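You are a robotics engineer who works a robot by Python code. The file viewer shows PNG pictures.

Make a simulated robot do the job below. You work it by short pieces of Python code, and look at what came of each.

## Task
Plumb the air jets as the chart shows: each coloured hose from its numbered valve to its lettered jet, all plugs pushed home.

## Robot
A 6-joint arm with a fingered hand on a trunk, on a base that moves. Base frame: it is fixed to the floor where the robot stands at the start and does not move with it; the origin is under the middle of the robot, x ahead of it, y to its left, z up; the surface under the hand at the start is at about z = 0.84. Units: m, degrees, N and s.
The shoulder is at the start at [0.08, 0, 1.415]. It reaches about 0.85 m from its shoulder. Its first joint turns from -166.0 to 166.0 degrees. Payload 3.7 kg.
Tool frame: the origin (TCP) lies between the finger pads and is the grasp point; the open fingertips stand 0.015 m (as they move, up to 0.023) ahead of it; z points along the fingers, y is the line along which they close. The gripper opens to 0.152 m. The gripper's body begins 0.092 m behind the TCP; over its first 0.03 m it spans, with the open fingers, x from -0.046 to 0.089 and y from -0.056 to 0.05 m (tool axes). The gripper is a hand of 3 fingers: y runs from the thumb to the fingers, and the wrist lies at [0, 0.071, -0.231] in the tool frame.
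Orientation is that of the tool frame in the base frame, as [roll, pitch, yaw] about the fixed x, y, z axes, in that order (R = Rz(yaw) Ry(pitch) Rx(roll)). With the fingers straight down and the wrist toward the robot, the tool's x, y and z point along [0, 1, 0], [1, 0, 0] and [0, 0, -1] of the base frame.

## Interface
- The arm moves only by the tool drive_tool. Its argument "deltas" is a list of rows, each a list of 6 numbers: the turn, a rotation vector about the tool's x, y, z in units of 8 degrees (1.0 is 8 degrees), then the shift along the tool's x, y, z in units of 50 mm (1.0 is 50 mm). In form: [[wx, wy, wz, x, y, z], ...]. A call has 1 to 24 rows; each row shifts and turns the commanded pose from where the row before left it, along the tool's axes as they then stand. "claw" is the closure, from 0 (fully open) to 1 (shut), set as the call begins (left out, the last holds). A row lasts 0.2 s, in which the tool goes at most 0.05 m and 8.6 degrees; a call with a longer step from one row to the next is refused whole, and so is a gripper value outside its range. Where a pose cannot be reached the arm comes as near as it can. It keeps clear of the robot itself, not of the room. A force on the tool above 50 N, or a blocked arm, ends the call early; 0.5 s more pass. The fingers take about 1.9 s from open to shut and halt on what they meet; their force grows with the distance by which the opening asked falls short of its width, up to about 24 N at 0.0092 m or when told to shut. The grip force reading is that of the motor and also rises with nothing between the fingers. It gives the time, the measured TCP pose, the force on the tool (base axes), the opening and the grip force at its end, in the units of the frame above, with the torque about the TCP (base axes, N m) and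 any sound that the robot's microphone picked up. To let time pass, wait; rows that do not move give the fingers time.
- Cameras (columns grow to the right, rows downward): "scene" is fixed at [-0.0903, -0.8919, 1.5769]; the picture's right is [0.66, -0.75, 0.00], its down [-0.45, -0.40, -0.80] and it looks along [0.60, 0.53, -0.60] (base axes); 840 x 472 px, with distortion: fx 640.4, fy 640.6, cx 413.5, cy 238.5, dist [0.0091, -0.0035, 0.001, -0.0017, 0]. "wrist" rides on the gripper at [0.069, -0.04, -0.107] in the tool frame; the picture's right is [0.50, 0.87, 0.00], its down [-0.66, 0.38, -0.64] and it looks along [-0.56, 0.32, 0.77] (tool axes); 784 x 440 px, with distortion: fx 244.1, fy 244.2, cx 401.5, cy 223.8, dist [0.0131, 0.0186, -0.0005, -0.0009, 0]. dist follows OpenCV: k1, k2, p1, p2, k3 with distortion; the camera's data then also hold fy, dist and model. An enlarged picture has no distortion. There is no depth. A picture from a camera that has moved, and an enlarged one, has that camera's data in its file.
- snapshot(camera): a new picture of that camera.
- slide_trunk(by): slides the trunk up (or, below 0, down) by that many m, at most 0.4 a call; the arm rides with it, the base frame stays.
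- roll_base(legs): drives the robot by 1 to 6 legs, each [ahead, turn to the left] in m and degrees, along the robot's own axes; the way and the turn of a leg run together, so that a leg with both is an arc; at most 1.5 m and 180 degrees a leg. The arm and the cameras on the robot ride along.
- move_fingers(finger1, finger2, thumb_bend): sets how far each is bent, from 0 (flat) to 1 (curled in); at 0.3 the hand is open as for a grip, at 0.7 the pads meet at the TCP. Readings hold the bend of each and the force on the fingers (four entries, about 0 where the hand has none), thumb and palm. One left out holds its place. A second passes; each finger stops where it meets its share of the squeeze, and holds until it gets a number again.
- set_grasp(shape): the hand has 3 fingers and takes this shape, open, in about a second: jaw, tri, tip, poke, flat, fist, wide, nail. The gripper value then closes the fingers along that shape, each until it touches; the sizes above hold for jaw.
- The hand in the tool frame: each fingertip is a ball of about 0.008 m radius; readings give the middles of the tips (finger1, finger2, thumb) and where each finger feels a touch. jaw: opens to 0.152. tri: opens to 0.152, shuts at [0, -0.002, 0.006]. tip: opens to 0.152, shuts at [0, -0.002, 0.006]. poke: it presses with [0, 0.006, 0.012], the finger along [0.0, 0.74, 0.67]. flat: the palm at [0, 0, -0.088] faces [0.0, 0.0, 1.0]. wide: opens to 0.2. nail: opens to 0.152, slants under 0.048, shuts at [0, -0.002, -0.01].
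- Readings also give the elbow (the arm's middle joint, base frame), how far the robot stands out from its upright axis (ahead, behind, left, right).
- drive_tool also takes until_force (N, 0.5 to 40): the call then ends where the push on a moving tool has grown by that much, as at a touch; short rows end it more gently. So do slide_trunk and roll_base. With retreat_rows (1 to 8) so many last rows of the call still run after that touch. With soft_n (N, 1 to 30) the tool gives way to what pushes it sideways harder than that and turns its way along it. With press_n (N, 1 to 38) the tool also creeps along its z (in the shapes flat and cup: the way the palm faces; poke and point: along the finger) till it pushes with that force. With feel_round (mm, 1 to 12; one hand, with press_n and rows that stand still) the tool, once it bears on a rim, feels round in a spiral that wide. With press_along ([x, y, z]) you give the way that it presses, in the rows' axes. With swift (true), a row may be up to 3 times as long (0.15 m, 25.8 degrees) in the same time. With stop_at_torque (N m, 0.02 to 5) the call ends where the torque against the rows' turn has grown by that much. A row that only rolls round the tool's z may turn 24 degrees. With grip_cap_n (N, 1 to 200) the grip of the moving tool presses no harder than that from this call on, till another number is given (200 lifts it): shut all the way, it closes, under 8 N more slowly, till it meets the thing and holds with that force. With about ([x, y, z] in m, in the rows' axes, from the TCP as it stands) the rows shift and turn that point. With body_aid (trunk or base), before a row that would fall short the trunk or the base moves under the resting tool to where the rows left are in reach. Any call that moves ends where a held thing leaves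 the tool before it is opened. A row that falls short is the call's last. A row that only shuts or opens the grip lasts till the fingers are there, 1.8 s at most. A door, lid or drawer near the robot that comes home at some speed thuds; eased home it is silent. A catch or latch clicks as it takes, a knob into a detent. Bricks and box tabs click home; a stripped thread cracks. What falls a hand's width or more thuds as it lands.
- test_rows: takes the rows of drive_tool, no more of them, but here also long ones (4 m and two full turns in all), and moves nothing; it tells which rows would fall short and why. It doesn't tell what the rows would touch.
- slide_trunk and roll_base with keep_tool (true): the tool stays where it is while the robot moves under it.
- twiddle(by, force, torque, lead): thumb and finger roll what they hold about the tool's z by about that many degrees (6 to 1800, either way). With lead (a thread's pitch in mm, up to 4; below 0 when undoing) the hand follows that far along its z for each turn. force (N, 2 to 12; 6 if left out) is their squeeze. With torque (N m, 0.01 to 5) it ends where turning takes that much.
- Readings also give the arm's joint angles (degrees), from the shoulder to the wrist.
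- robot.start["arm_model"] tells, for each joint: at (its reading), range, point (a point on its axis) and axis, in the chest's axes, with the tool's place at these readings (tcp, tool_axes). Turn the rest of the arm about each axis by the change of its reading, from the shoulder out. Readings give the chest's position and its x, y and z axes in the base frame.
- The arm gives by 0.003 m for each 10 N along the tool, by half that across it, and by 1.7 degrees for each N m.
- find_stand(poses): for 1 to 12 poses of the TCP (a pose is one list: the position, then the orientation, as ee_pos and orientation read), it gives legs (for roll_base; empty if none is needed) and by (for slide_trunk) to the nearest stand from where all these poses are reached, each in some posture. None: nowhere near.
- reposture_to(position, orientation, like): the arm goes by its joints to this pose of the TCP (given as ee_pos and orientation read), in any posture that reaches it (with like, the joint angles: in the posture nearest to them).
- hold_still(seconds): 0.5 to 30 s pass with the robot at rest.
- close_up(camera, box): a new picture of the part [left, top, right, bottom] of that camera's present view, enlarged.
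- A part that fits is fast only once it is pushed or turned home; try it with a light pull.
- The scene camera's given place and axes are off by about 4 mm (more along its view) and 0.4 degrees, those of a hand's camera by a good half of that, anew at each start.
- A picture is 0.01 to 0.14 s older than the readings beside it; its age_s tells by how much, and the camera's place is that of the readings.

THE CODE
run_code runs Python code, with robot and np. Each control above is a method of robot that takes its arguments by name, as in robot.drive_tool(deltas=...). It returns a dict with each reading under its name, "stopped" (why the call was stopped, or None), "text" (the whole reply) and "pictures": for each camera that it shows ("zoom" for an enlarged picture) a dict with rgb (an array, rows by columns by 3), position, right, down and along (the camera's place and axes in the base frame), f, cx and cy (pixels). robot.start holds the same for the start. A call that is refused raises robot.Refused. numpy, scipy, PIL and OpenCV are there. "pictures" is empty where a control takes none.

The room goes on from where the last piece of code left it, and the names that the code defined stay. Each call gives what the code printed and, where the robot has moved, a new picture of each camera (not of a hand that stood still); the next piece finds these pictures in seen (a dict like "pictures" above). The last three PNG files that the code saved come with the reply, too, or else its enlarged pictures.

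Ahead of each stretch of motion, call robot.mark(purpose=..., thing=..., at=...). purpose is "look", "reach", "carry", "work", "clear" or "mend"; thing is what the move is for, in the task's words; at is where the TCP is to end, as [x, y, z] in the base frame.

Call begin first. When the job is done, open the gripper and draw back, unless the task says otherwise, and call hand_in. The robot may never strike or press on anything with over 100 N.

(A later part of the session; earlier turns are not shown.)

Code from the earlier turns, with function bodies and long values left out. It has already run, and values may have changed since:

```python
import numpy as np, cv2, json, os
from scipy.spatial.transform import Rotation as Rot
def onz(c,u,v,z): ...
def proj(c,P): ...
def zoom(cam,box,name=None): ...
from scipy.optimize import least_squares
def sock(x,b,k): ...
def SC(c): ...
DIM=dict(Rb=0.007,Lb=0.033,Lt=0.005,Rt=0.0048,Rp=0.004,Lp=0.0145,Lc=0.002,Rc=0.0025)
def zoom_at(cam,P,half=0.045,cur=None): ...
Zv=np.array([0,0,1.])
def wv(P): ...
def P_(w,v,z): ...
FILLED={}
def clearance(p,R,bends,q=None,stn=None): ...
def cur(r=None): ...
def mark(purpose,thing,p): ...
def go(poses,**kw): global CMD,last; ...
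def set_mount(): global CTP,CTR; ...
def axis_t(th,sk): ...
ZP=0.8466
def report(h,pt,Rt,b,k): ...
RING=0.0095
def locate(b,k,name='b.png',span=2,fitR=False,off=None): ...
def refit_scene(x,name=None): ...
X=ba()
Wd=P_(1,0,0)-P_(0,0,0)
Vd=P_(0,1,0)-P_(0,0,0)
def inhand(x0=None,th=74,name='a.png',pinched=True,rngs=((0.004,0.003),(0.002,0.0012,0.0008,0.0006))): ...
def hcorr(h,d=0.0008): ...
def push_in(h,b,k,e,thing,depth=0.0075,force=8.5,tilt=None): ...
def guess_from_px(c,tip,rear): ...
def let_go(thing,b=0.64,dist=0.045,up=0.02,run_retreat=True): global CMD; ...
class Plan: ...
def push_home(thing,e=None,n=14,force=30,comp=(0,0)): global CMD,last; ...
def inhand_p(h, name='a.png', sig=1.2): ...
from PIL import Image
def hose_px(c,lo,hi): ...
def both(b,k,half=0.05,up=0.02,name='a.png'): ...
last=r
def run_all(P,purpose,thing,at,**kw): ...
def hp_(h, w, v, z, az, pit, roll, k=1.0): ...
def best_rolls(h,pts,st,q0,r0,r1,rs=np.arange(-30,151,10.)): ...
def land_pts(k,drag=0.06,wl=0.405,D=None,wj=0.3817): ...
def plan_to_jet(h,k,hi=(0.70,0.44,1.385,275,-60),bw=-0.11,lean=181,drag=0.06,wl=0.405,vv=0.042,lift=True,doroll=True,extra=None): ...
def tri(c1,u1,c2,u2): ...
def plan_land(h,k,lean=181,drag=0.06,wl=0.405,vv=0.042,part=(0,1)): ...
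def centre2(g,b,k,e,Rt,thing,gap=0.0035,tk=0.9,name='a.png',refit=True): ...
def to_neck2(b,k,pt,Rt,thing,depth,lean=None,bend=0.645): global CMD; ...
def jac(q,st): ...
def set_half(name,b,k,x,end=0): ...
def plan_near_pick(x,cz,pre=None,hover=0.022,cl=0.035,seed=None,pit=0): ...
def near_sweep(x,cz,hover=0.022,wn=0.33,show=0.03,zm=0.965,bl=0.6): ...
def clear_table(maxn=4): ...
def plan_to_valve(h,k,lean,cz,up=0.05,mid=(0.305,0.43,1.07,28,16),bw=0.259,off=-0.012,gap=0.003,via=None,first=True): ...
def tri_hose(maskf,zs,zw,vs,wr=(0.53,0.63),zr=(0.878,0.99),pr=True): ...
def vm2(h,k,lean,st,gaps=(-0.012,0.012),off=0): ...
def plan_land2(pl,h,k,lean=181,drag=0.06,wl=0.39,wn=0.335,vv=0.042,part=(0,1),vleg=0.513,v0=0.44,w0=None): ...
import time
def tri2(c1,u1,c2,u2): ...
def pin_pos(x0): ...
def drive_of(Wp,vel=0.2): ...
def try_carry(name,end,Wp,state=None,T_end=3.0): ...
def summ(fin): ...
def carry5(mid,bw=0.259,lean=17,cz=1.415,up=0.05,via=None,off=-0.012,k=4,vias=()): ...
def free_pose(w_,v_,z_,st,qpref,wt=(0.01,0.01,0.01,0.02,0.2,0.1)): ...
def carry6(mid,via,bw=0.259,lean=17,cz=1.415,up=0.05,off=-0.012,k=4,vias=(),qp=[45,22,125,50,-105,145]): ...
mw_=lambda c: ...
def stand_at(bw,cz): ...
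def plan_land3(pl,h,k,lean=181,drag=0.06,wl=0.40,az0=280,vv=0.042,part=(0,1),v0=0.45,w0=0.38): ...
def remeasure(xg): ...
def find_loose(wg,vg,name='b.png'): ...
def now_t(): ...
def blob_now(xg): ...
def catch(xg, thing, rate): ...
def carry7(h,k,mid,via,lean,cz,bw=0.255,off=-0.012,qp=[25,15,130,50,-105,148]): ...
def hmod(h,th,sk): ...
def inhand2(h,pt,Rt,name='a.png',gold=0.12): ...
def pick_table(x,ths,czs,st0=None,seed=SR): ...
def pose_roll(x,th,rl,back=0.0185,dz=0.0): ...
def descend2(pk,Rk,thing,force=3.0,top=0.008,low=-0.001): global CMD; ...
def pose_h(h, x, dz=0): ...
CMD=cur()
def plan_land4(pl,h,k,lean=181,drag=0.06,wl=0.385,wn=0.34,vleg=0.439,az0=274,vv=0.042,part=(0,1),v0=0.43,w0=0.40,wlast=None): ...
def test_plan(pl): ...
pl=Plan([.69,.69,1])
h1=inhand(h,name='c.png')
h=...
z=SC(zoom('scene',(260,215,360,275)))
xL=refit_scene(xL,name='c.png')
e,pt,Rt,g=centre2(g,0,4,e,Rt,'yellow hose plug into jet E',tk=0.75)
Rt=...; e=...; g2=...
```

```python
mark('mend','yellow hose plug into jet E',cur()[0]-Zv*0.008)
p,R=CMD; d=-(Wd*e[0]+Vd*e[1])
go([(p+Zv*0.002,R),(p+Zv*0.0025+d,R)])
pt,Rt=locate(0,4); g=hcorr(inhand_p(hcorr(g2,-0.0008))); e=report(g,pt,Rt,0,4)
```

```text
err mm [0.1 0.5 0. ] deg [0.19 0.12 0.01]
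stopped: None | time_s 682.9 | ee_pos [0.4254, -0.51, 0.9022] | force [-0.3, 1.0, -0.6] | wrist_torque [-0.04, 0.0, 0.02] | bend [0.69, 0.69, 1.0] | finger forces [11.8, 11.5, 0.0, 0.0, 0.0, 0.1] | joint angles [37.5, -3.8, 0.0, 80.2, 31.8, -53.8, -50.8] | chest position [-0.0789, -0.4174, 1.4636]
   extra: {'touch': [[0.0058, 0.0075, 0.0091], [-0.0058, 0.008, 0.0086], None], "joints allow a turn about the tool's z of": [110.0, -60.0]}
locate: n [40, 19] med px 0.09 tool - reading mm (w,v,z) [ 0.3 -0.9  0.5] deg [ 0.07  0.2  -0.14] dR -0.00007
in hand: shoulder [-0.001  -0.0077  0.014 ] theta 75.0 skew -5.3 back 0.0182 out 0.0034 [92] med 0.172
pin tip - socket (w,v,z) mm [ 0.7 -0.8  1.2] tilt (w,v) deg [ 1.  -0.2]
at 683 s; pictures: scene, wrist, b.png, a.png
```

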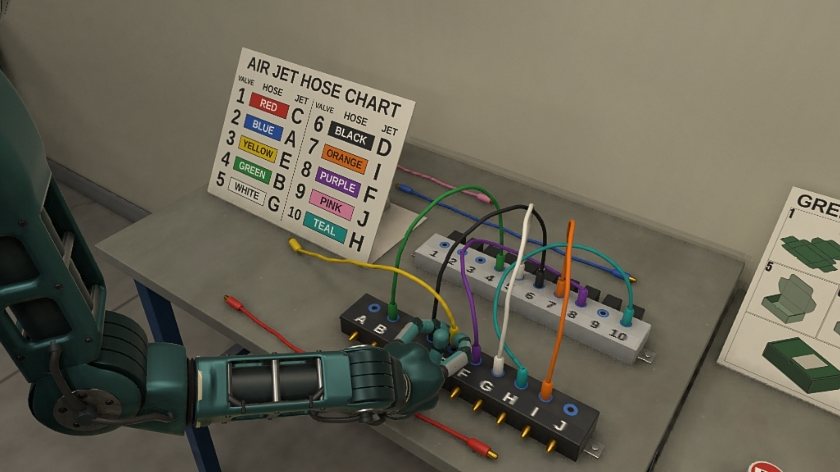

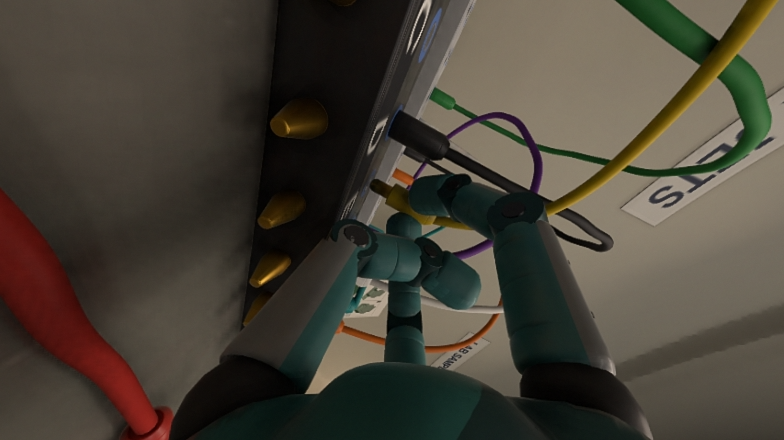

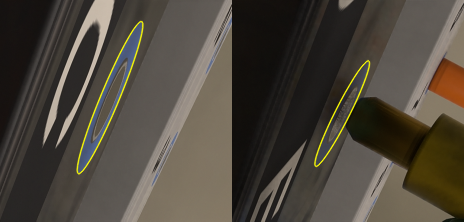

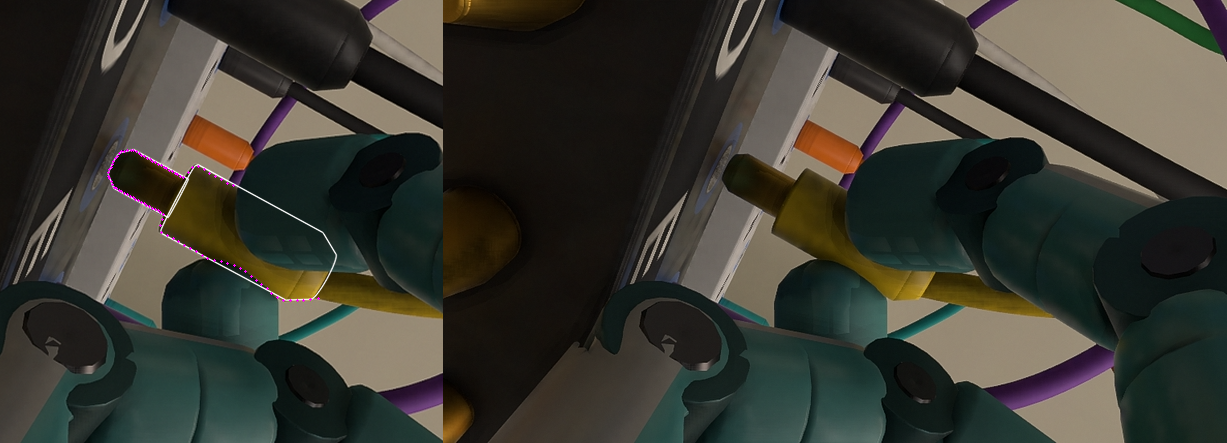

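```python
e2=e+np.array([0.0004,0,0])
r=push_in(g,0,4,e2,'yellow hose plug into jet E',depth=0.0105,force=7.5)
pt,Rt=locate(0,4); g2=hcorr(inhand_p(hcorr(g,-0.0008))); e=report(g2,pt,Rt,0,4)
```

```text
err mm [-0.5  0.5  8.3] deg [0.19 0.12 0.01]
stopped: stopped in row 7: the force on the tool changed by as much as was asked; the commanded pose now lies on the row's line, as far along as the tool got | time_s 684.8 | ee_pos [0.4239, -0.5109, 0.8988] | force [-0.7, 0.5, 1.5] | wrist_torque [-0.03, 0.0, -0.01] | bend [0.69, 0.69, 1.0] | finger forces [10.6, 11.3, 0.0, 0.1, 0.1, 0.0] | joint angles [37.6, -3.6, 0.0, 79.3, 32.2, -53.3, -51.4] | chest position [-0.0786, -0.4177, 1.4632]
   extra: {'touch': [[0.0059, 0.0082, 0.0088], [-0.006, 0.0084, 0.0096], None], "joints allow a turn about the tool's z of": [110.0, -60.0], 'stopped in row 7': "the force on the tool changed by as much as was asked; the commanded pose now lies on the row's line, as far along as the tool got"}
  went down mm 3.4 => depth about 2.2
locate: n [40, 9] med px 0.12 tool - reading mm (w,v,z) [ 2.1 -0.5  1.1] deg [ 0.06  0.14 -0.06] dR -0.00004
in hand: shoulder [-0.0042 -0.0056  0.0185] theta 75.4 skew -5.9 back 0.0176 out 0.0084 [93] med 0.048
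pin tip - socket (w,v,z) mm [ 5.8  3.7 -0.9] tilt (w,v) deg [0.7 0.5]
at 685 s; pictures: scene, wrist, b.png, a.png
```

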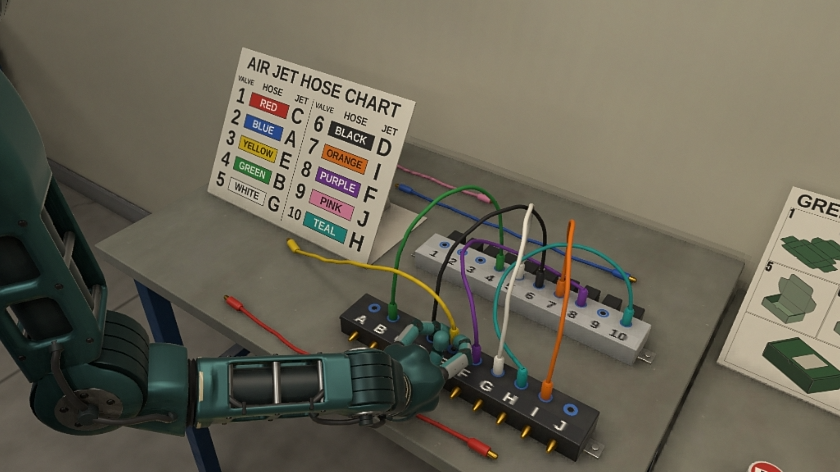

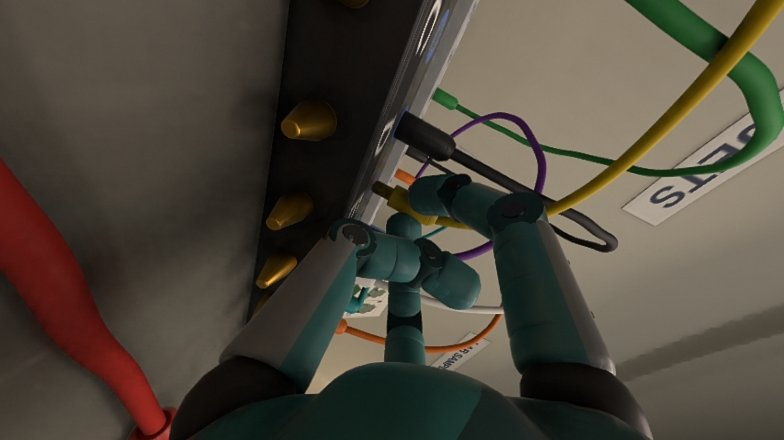

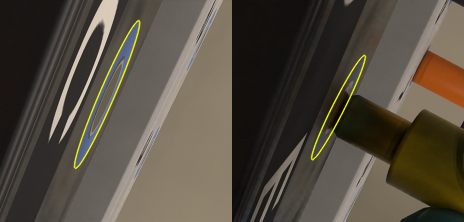

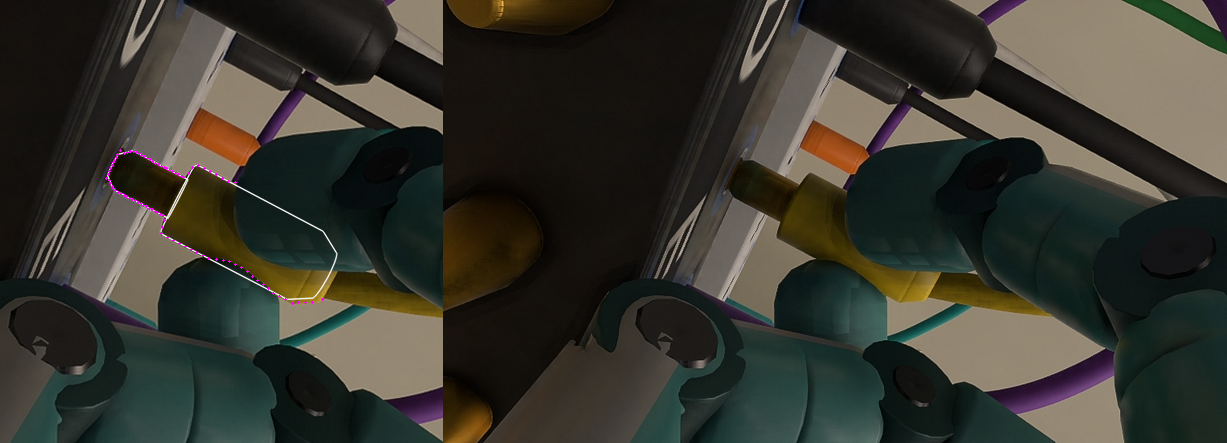

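```python
print(last['fingertips'],last['bend'],last['touch'])
zs=zoom_at('scene',sock(X,0,4)+[0,0,0.012],0.025); zw=zoom_at('wrist',sock(X,0,4)+[0,0,0.004],0.014)
def brt(im,g=0.55): return (255*(im/255.)**g).astype(np.uint8)
Image.fromarray(np.hstack([brt(zs['rgb'][:443],0.7),brt(zw['rgb'][:443])])).save('a.png')
```

```text
[[0.0111, 0.0055, 0.0034], [-0.01, 0.0058, 0.0034], [0.0006, 0.0282, -0.0411]] [0.69, 0.69, 1.0] [[0.0059, 0.0082, 0.0088], [-0.006, 0.0084, 0.0096], None]
at 687 s; pictures: a.png
```

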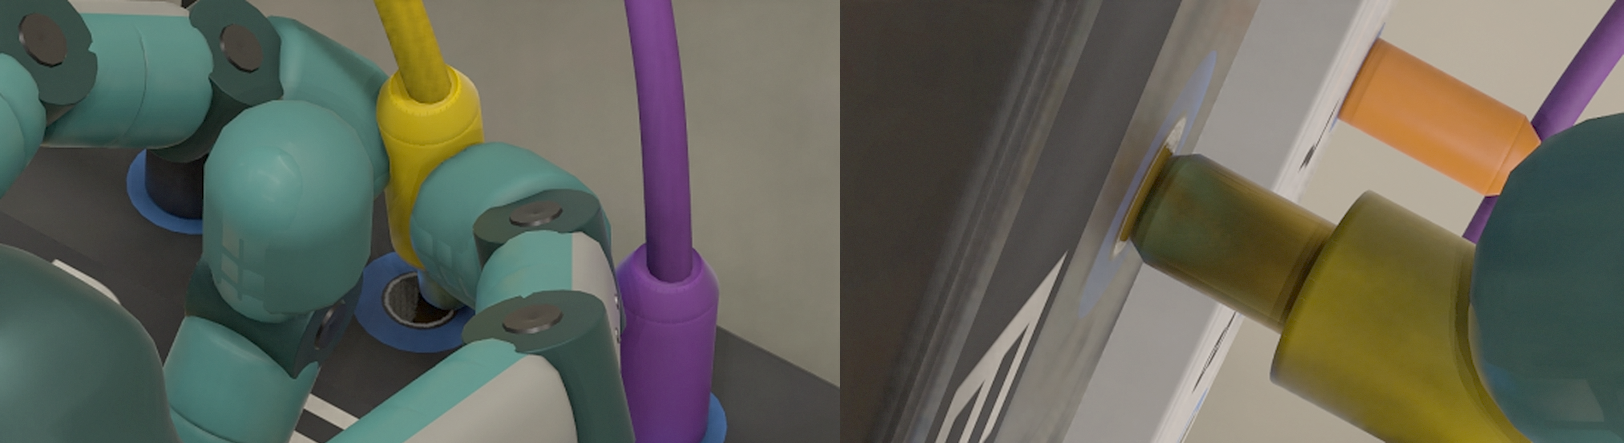

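```python
S0_=sock(X,0,4); los=S0_-zw['position']; los[2]=0; los/=np.linalg.norm(los); print('los',wv(los),RING,DIM)
zs2=zoom_at('scene',S0_+[0,0,0.003],0.01)
ims=[]; ph=np.linspace(0,2*np.pi,50); Dc=np.stack([np.cos(ph),np.sin(ph),0*ph],1)
for t in (0.002,0.003,0.004,0.005):
    im=brt(zs2['rgb'],0.6).copy(); T=S0_+los*t
    cv2.polylines(im,[np.round(proj(zs2,S0_+RING*Dc)*16).astype(np.int32)],True,(255,255,0),1,cv2.LINE_AA,4)
    for r_,z_ in ((0.0024,0.0),(DIM['rp'] if 'rp' in DIM else 0.0035,0.0015),(DIM['rp'] if 'rp' in DIM else 0.0035,0.006)):
        cv2.polylines(im,[np.round(proj(zs2,T+[0,0,z_]+r_*Dc)*16).astype(np.int32)],True,(255,0,255),1,cv2.LINE_AA,4)
    ims.append(im[:,200:640])
Image.fromarray(np.hstack(ims)).save('a.png')
```

```text
los [0.8806 0.4739 0.    ] 0.0095 {'Rb': 0.007, 'Lb': 0.03, 'Lt': 0.004, 'Rt': 0.0047, 'Rp': 0.0039, 'Lp': 0.013, 'Lc': 0.002, 'Rc': 0.0022}
at 687 s; pictures: a.png
```

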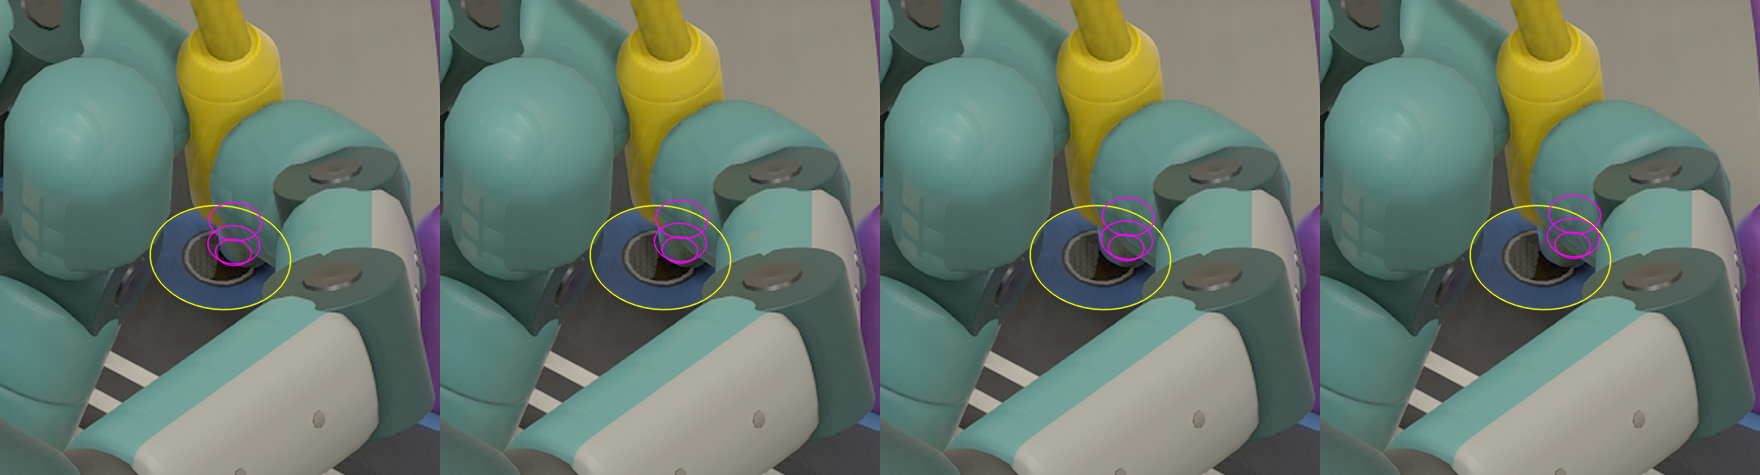

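```python
pt,Rt=locate(0,4,name=None)
g3=inhand2(g2,pt,Rt); e=report(g3,pt,Rt,0,4)
g4=inhand2(g,pt,Rt,name='c.png'); report(g4,pt,Rt,0,4)
```

```text
locate: n [40, 7] med px 0.12 tool - reading mm (w,v,z) [ 1.8 -0.7  1.1] deg [ 0.08  0.15 -0.07] dR -0.00004
two views: shoulder [-0.0015 -0.0064  0.0141] theta 77.8 skew -4.6 x -0.0002 [88, 17] med 0.172
pin tip - socket (w,v,z) mm [ 1.1  1.1 -0.4] tilt (w,v) deg [-1.8 -0.8]
two views: shoulder [-0.0004 -0.0077  0.0119] theta 76.7 skew -5.9 x 0.0014 [84, 41] med 0.240
pin tip - socket (w,v,z) mm [-1.   0.2 -1. ] tilt (w,v) deg [-0.6  0.5]
at 687 s; pictures: a.png, c.png
```

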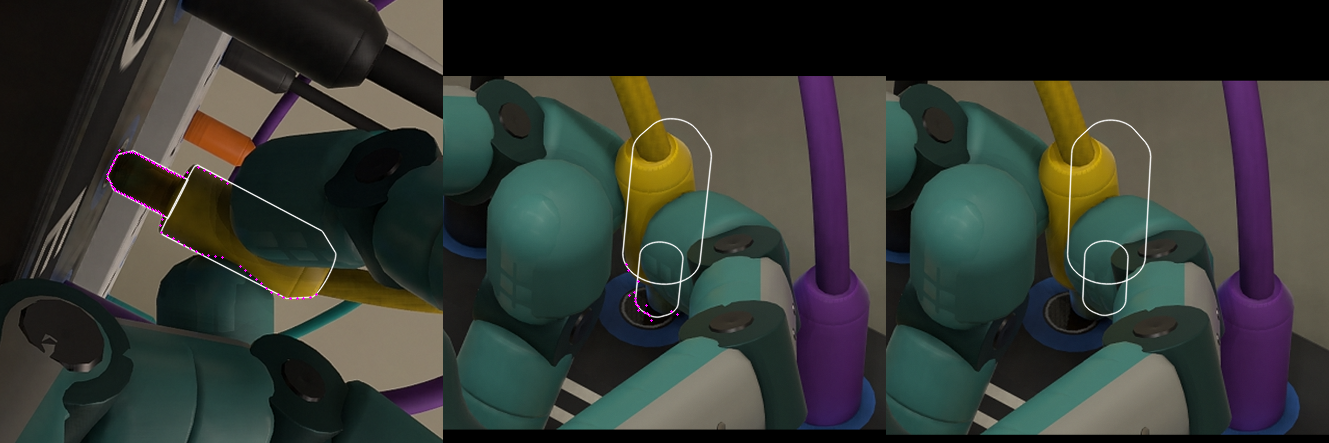

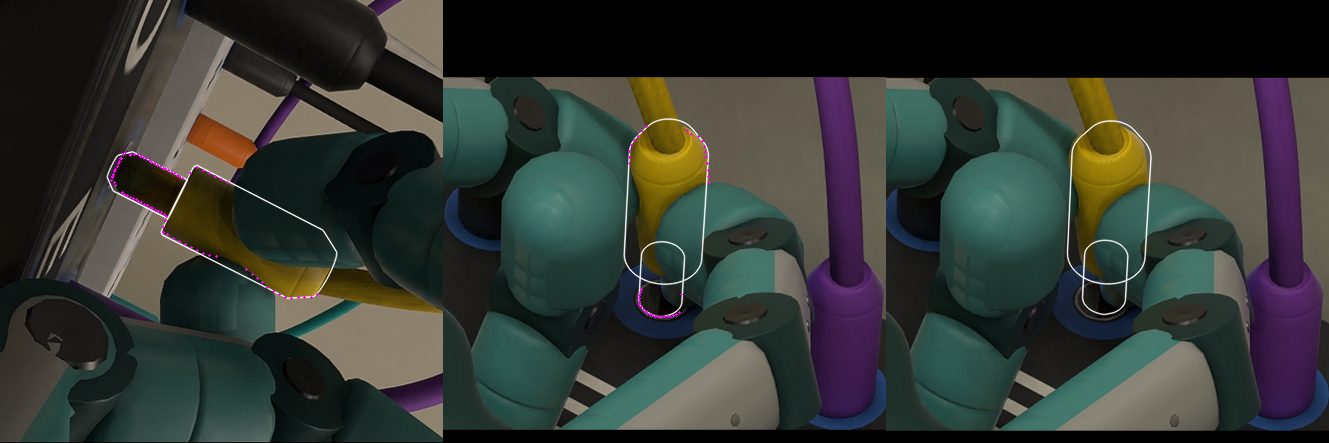

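```python
def tilt_guess(g,t):
    a=axis_t(g[3],g[4]); rear=g[:3]-a*0.028; tip=g[:3]+a*0.013; r=tip-CTP; r/=np.linalg.norm(r); tip=tip+r*t; a2=(tip-rear)/np.linalg.norm(tip-rear)
    y=least_squares(lambda y:axis_t(*y)-a2,g[3:]).x; return np.r_[tip-a2*0.013,y]
g0=g.copy(); g0[:3]-=axis_t(g[3],g[4])*0.001
g5=inhand2(tilt_guess(g0,0.005),pt,Rt,gold=0.3); e=report(g5,pt,Rt,0,4)
```

```text
two views: shoulder [-0.0018 -0.0064  0.0146] theta 69.2 skew -9.7 x 0.0011 [85, 27] med 0.132
pin tip - socket (w,v,z) mm [ 3.6  2.5 -0.5] tilt (w,v) deg [6.8 4.1]
at 687 s; pictures: a.png
```

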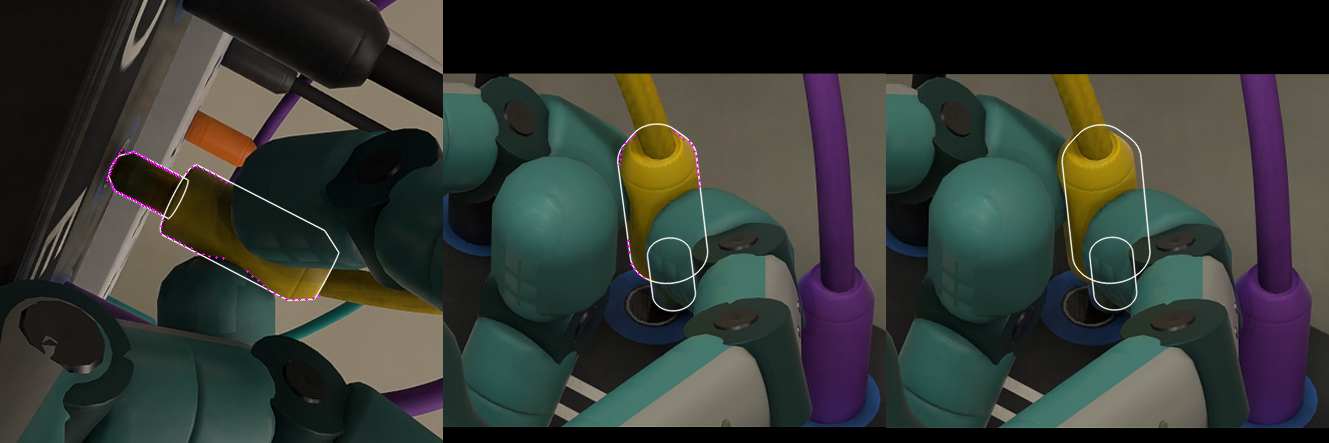

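```python
p,R=CMD; a=Rt@axis_t(g5[3],g5[4]); rot=np.cross(a,-Zv)*0.8; t_=g5[:3]+axis_t(g5[3],g5[4])*DIM['Lp']; d=-(Wd*e[0]+Vd*e[1]); P=[]
for s,zz in ((0.0,0.002),(0.55,0.0035),(1,0.0035)):
    R_=Rot.from_rotvec(rot*s).as_matrix()@R; P.append((p+R@t_+d*s+[0,0,zz]-R_@t_,R_))
print({k:(round(float(v[0]),4),v[1]) for k,v in clearance(P[-1][0]-Zv*0.0105,P[-1][1],[.69,.69,1]).items() if v[0]<0.01})
mark('mend','yellow hose plug into jet E',P[-1][0]-Zv*0.01); go(P)
pt,Rt=locate(0,4); g=inhand2(g5,pt,Rt,gold=0.3); e=report(g,pt,Rt,0,4)
```

```text
{'nozzles': (0.0087, 'f3.0'), 'plugF': (0.0043, 'f2.1'), 'plugD': (0.0088, 'f1.1'), 'h_purple': (0.0073, 'f2.1')}
  err mm [-0.3  1.6 -0.4] deg [-0.3   0.4  -0.06]
stopped: None | time_s 687.6 | ee_pos [0.4221, -0.5083, 0.9032] | force [-0.4, -0.3, -0.2] | wrist_torque [-0.02, -0.02, -0.03] | bend [0.69, 0.69, 1.0] | finger forces [11.2, 11.2, 0.0, 0.1, 0.0, 0.0] | joint angles [37.0, -2.9, 0.0, 83.9, 27.3, -63.0, -43.8] | chest position [-0.0785, -0.4178, 1.4633]
   extra: {'touch': [[0.0057, 0.0081, 0.0095], [-0.0067, 0.0077, 0.0098], None], "joints allow a turn about the tool's z of": [200.0, -70.0]}
locate: n [40, 36] med px 0.09 tool - reading mm (w,v,z) [1.2 0.3 0.9] deg [ 0.08 -0.05  0.01] dR -0.00006
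two views: shoulder [-0.002  -0.0063  0.015 ] theta 68.5 skew -9.9 x 0.0010 [85, 28] med 0.137
pin tip - socket (w,v,z) mm [-0.3 -0.3  2.3] tilt (w,v) deg [1.8 1.3]
at 688 s; pictures: scene, wrist, b.png, a.png
```

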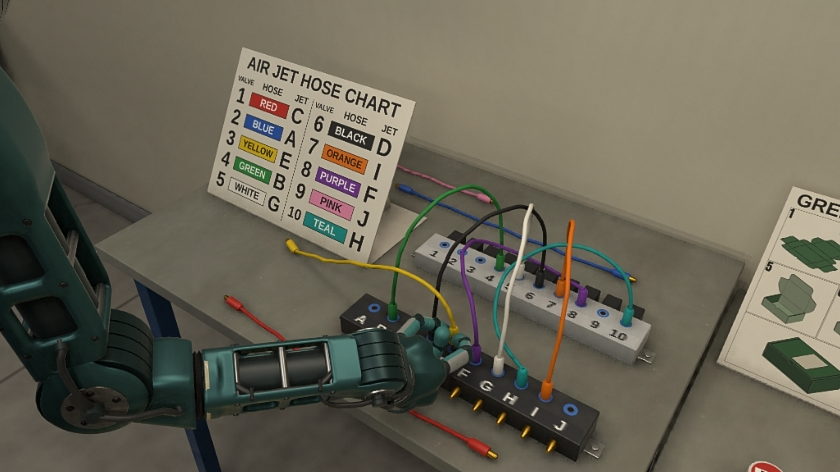

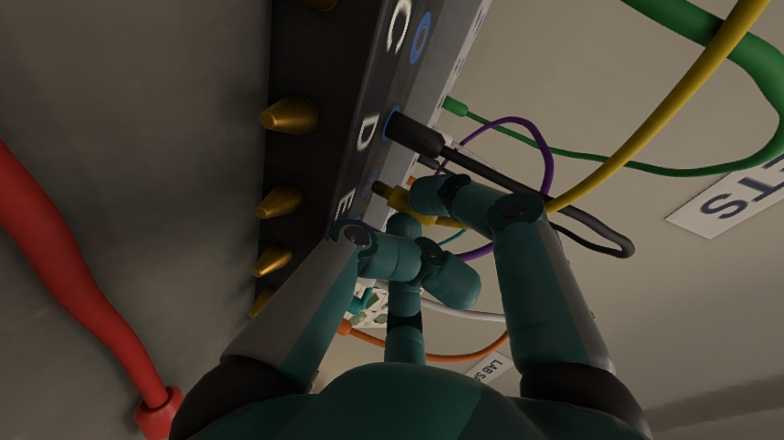

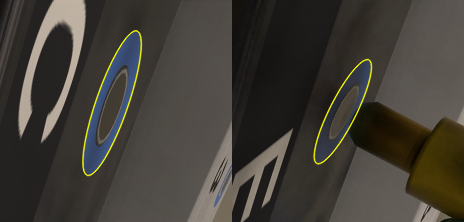

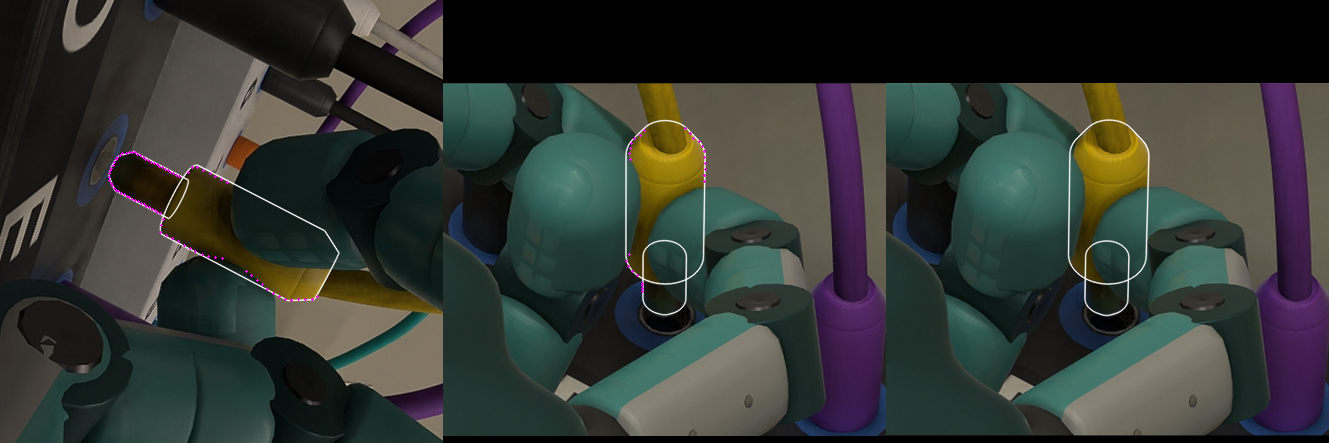

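```python
OFF=(pt-cur()[0],Rt@cur()[1].T)
r=push_in(g,0,4,e,'yellow hose plug into jet E',depth=0.0105,force=7.5)
pt,Rt=locate(0,4); g2=inhand2(g,pt,Rt,gold=0.3); e=report(g2,pt,Rt,0,4)
```

```text
err mm [-0.   1.   2.7] deg [-0.24 -0.19 -0.35]
stopped: None | time_s 689.9 | ee_pos [0.4227, -0.5092, 0.8935] | force [0.1, 0.1, 6.5] | wrist_torque [0.01, -0.04, 0.0] | bend [0.69, 0.69, 1.0] | finger forces [10.3, 11.0, 0.1, 0.0, 0.1, 0.0] | joint angles [37.2, -2.2, 0.0, 80.5, 28.4, -60.4, -45.5] | chest position [-0.0801, -0.4184, 1.4644]
   extra: {'touch': [[0.0063, 0.0078, 0.0095], [-0.0057, 0.0079, 0.0102], None], "joints allow a turn about the tool's z of": [120.0, -70.0]}
  went down mm 9.7 => depth about 7.4
locate: n [40, 11] med px 0.06 tool - reading mm (w,v,z) [ 1.5 -0.   1. ] deg [0.2  0.06 0.22] dR -0.00007
two views: shoulder [-0.0018 -0.0063  0.0146] theta 69.5 skew -9.5 x 0.0011 [53, 27] med 0.167
pin tip - socket (w,v,z) mm [ 0.1  0.  -7. ] tilt (w,v) deg [1.3 0.7]
at 690 s; pictures: scene, wrist, b.png, a.png
```

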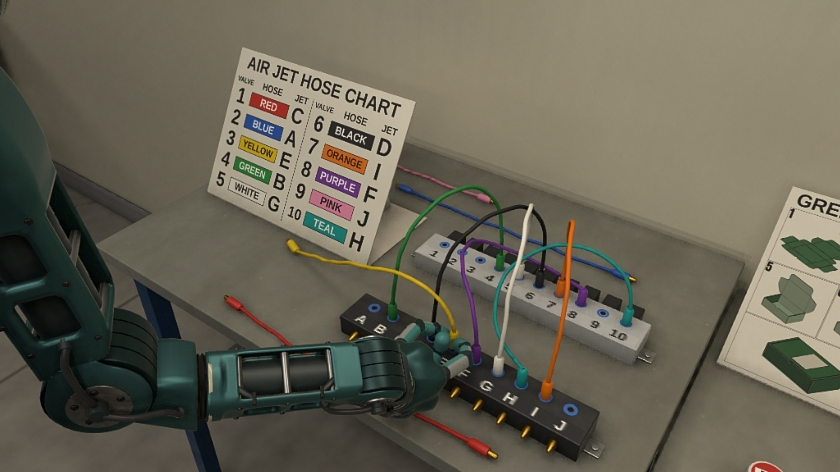

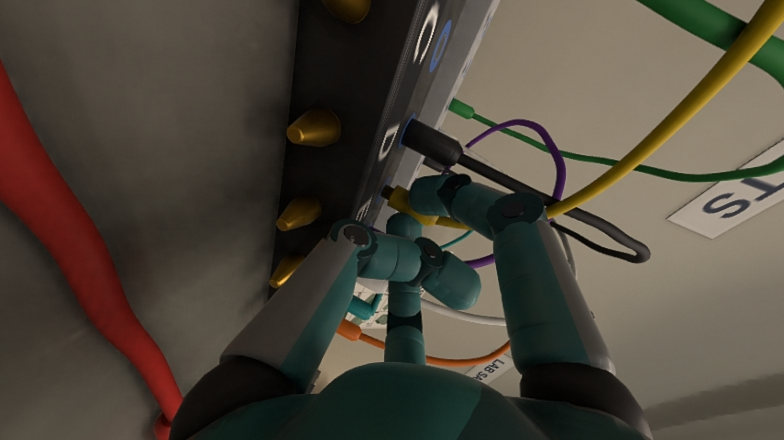

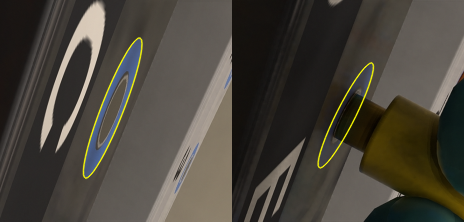

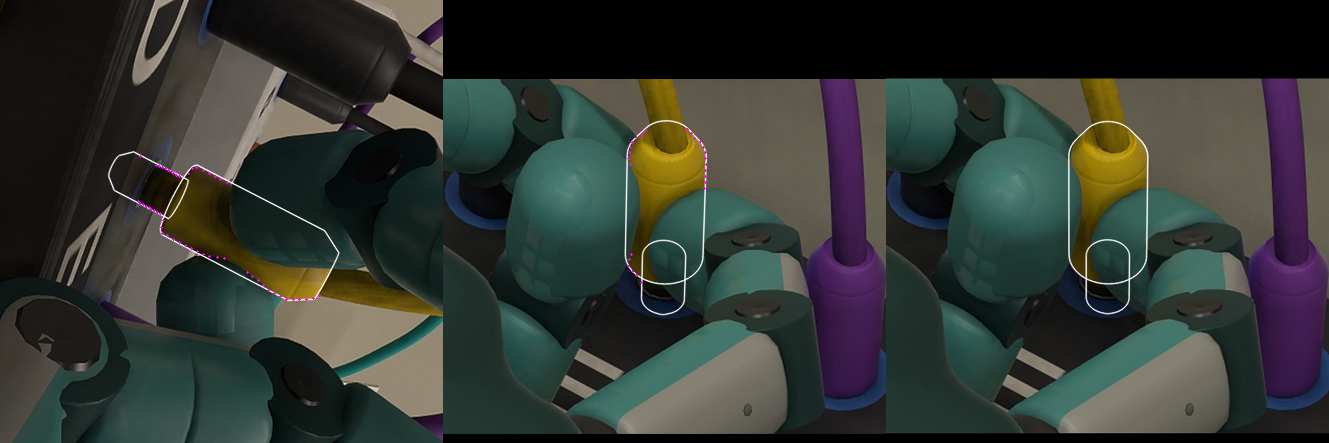

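```python
e=to_neck2(0,4,pt,Rt,'yellow hose plug in jet E',0.007,lean=180)
zs,zw=both(0,4,half=0.035)
```

```text
err mm [-0.3  1.3  0.1] deg [-0.16  0.02 -0.42]
stopped: None | time_s 690.3 | ee_pos [0.4224, -0.5089, 0.8936] | force [0.6, -1.1, 3.6] | wrist_torque [0.0, -0.04, -0.04] | bend [0.69, 0.69, 1.0] | finger forces [10.5, 11.5, 0.1, 0.0, 0.0, 0.0] | joint angles [37.1, -2.4, 0.0, 80.9, 28.3, -60.7, -45.2] | chest position [-0.0794, -0.4171, 1.4638]
   extra: {'touch': [[0.0057, 0.0085, 0.01], [-0.0067, 0.008, 0.0105], None], "joints allow a turn about the tool's z of": [130.0, -70.0]}
stopped: None | time_s 691.5 | ee_pos [0.4227, -0.5074, 0.8923] | force [0.4, 0.2, -0.4] | bend [0.64, 0.64, 1.0] | finger forces [0.1, 0.0, 0.0, 0.1, 0.0, 0.0]
   extra: {'mean force': [0.34, -0.12, 0.33]}
  shift (w,v,z) mm [ 6.1  1.9 22.3] turn 9.7
  err mm [-1.3 -1.1  0.9] deg [ 0.01 -0.06 -0.17]
stopped: None | time_s 692.6 | ee_pos [0.4279, -0.5103, 0.9152] | force [1.2, 0.6, 0.0] | wrist_torque [0.0, 0.0, 0.01] | bend [0.64, 0.64, 1.0] | finger forces [0.1, 0.0, 0.1, 0.1, 0.0, 0.0] | joint angles [33.8, -5.4, 0.0, 86.7, 22.4, -54.1, -42.6] | chest position [-0.0795, -0.4167, 1.4638]
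   extra: {"joints allow a turn about the tool's z of": [200.0, -60.0]}
locate: n [29, 32] med px 0.10 tool - reading mm (w,v,z) [1.3 0.4 1.2] deg [0.11 0.08 0.12] dR -0.00005
NECK - socket mm [-1.6  1.4 43. ]
at 693 s; pictures: scene, wrist, b.png, a.png
```

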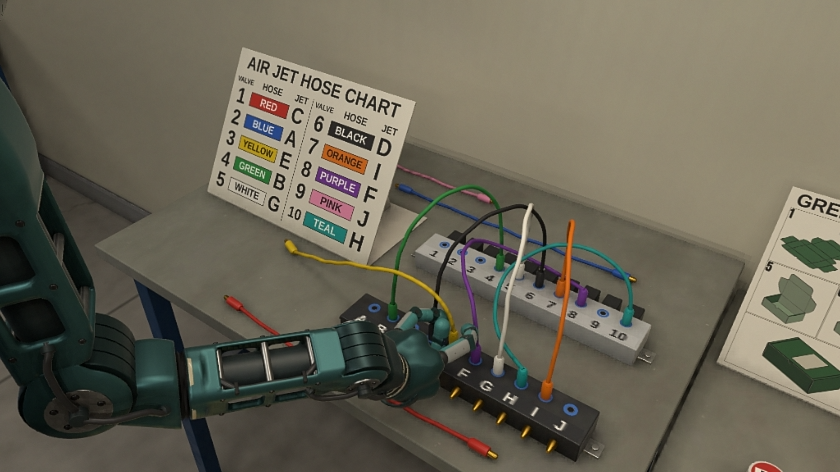

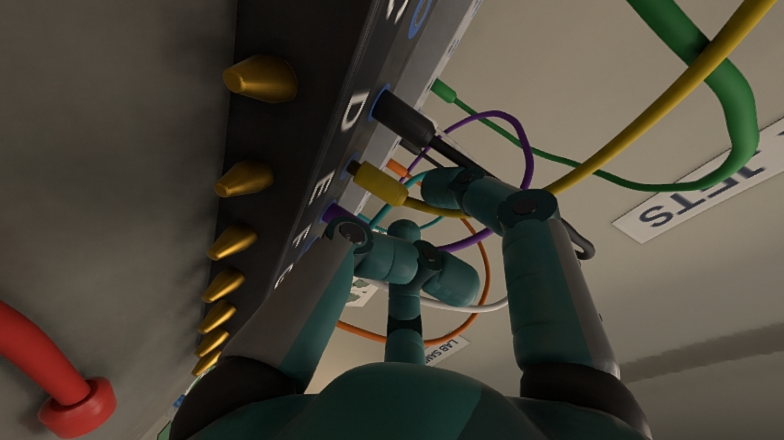

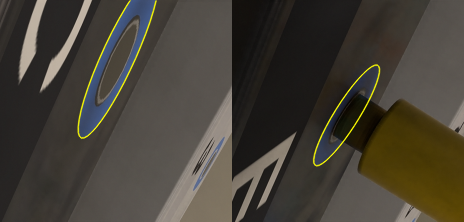

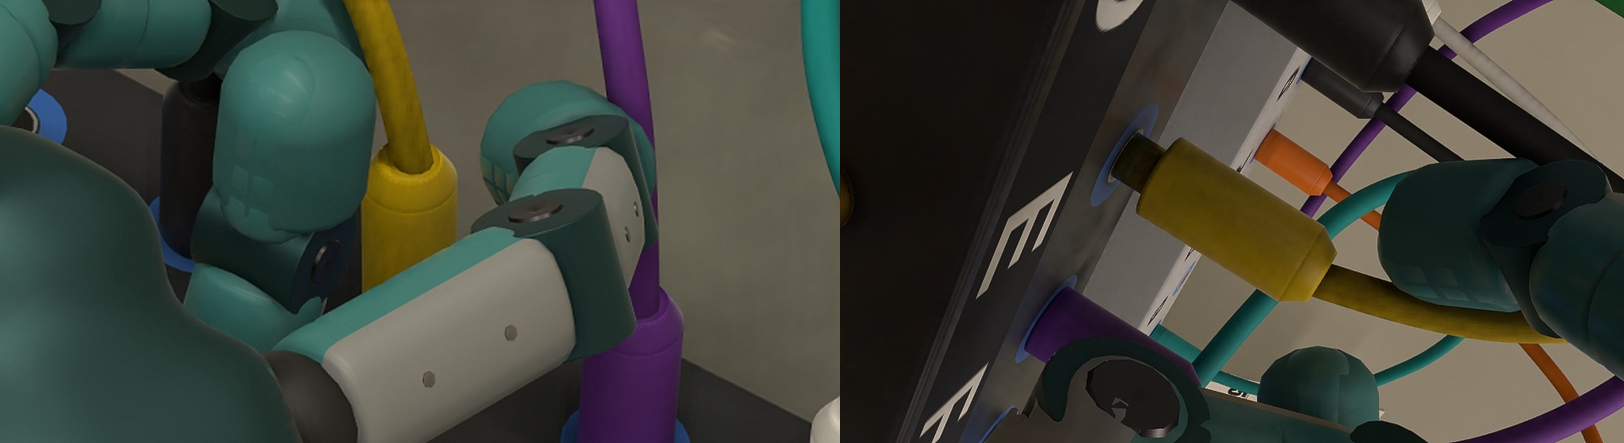

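```python
r=push_home('yellow hose plug in jet E',e,n=15,force=30,comp=(-0.17,-0.15))
zs,zw=both(0,4,half=0.04)
```

```text
stopped: None | time_s 693.8 | ee_pos [0.4309, -0.5102, 0.9155] | force [1.9, 0.8, 1.1] | bend [0.7, 0.7, 1.0] | finger forces [0.0, 0.0, 0.0, 0.0, 0.0, 0.0]
   extra: {'mean force': [0.77, 0.21, 0.5]}
  err mm [ 4.5 -3.9 15.7] deg [-0.54 -1.72 -0.66]
stopped: None | time_s 697.1 | ee_pos [0.4304, -0.5081, 0.901] | force [3.5, -0.7, 25.9] | wrist_torque [-0.04, -0.15, 0.0] | bend [0.7, 0.69, 1.0] | finger forces [10.6, 11.1, 0.0, 0.1, 0.0, 0.0] | joint angles [33.0, -4.6, 0.0, 81.2, 24.0, -47.8, -44.4] | chest position [-0.0822, -0.4165, 1.464]
   extra: {'touch': [[0.0054, 0.003, 0.0041], [-0.0058, 0.0036, 0.0042], None], "joints allow a turn about the tool's z of": [110.0, -50.0], 'heard': 'snap'}
SOUND: ['heard: snap']
at 697 s; pictures: scene, wrist, a.png
```

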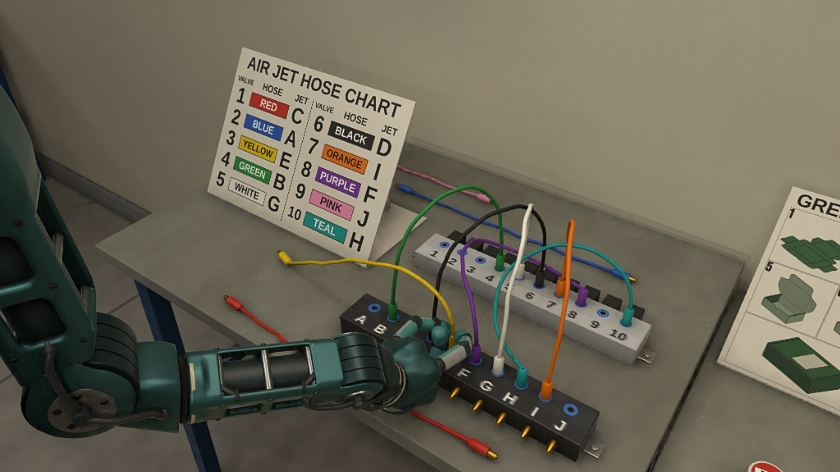

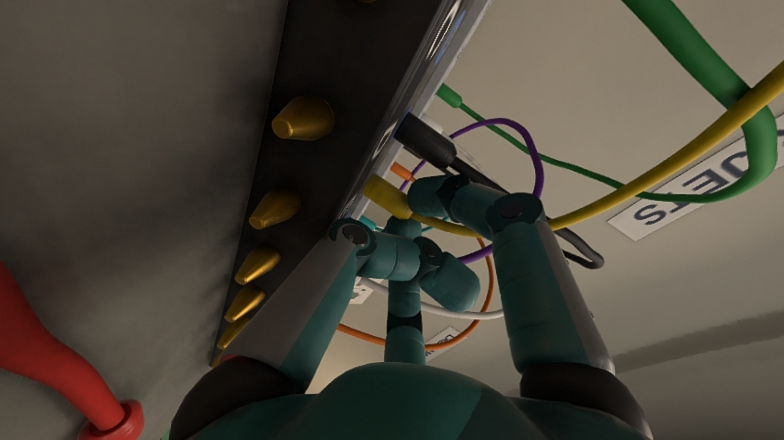

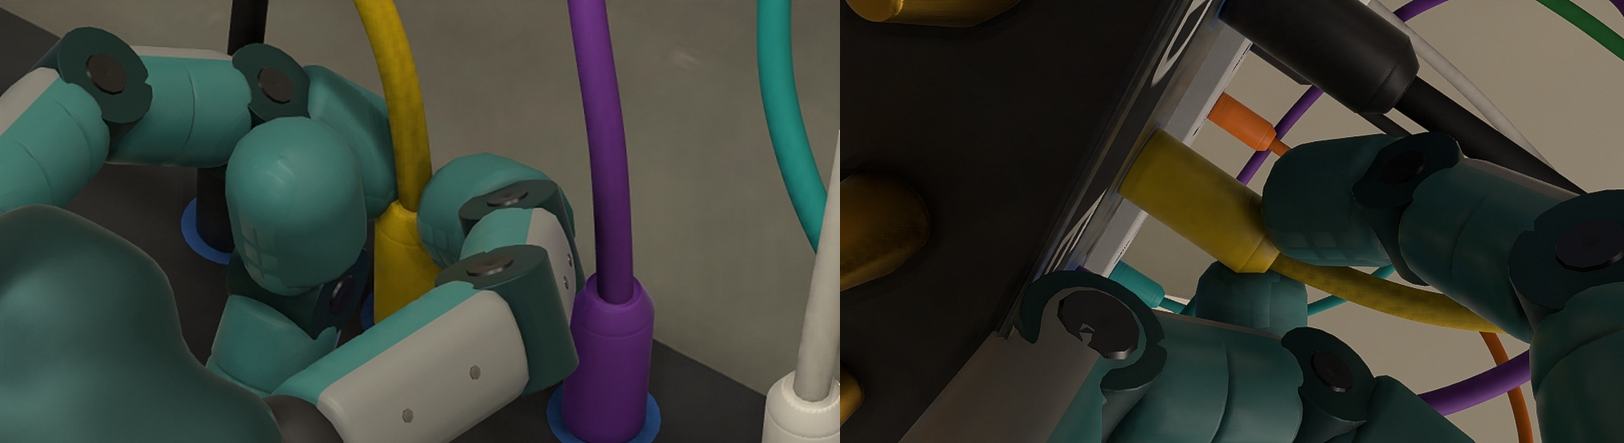

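```python
print(wv(onz(SC(seen['scene']),284,257,ZP)))
let_go('yellow hose plug in jet E',run_retreat=False); FILLED[(0,4)]='yellow'
def track_yellow(c0):
    c=zoom_at('scene',c0,0.05); m=hose_px(c,(18,170,70),(32,255,255)).astype(np.uint8); m=cv2.morphologyEx(m,cv2.MORPH_OPEN,cv2.getStructuringElement(cv2.MORPH_ELLIPSE,(35,35)))
    ys,xs=np.nonzero(m); return onz(c,xs.mean(),ys.mean(),ZP),c
for i in range(3):
    cc,c=track_yellow(P_(0.415,0.15,ZP)); print(np.round(wv(cc),4)); time.sleep(1.0)
Image.fromarray(c['rgb']).save('a.png')
```

```text
[0.4156 0.1675 0.8466]
  err mm [ 3.7 -3.1  4.1] deg [-0.26 -0.39 -0.47]
stopped: None | time_s 697.8 | ee_pos [0.4296, -0.5073, 0.9034] | force [5.2, -2.7, 7.2] | wrist_torque [-0.02, 0.0, -0.07] | bend [0.7, 0.69, 1.0] | finger forces [6.4, 8.6, 0.1, 0.1, 0.1, 0.0] | joint angles [33.0, -5.2, 0.0, 83.6, 22.8, -50.4, -42.9] | chest position [-0.0777, -0.4173, 1.4635]
   extra: {'touch': [[0.0037, 0.0029, 0.0041], [-0.0066, 0.0036, 0.0045], None], "joints allow a turn about the tool's z of": [130.0, -60.0]}
stopped: None | time_s 699.0 | ee_pos [0.4252, -0.5061, 0.8994] | force [0.1, 0.5, 0.3] | bend [0.64, 0.64, 1.0] | finger forces [0.0, 0.1, 0.1, 0.0, 0.0, 0.0]
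   extra: {'mean force': [1.32, -0.78, 1.59]}
[0.3907 0.1632 0.8466]
[0.3788 0.1589 0.8466]
[0.3724 0.1567 0.8466]
at 701 s; pictures: scene, wrist, a.png
```

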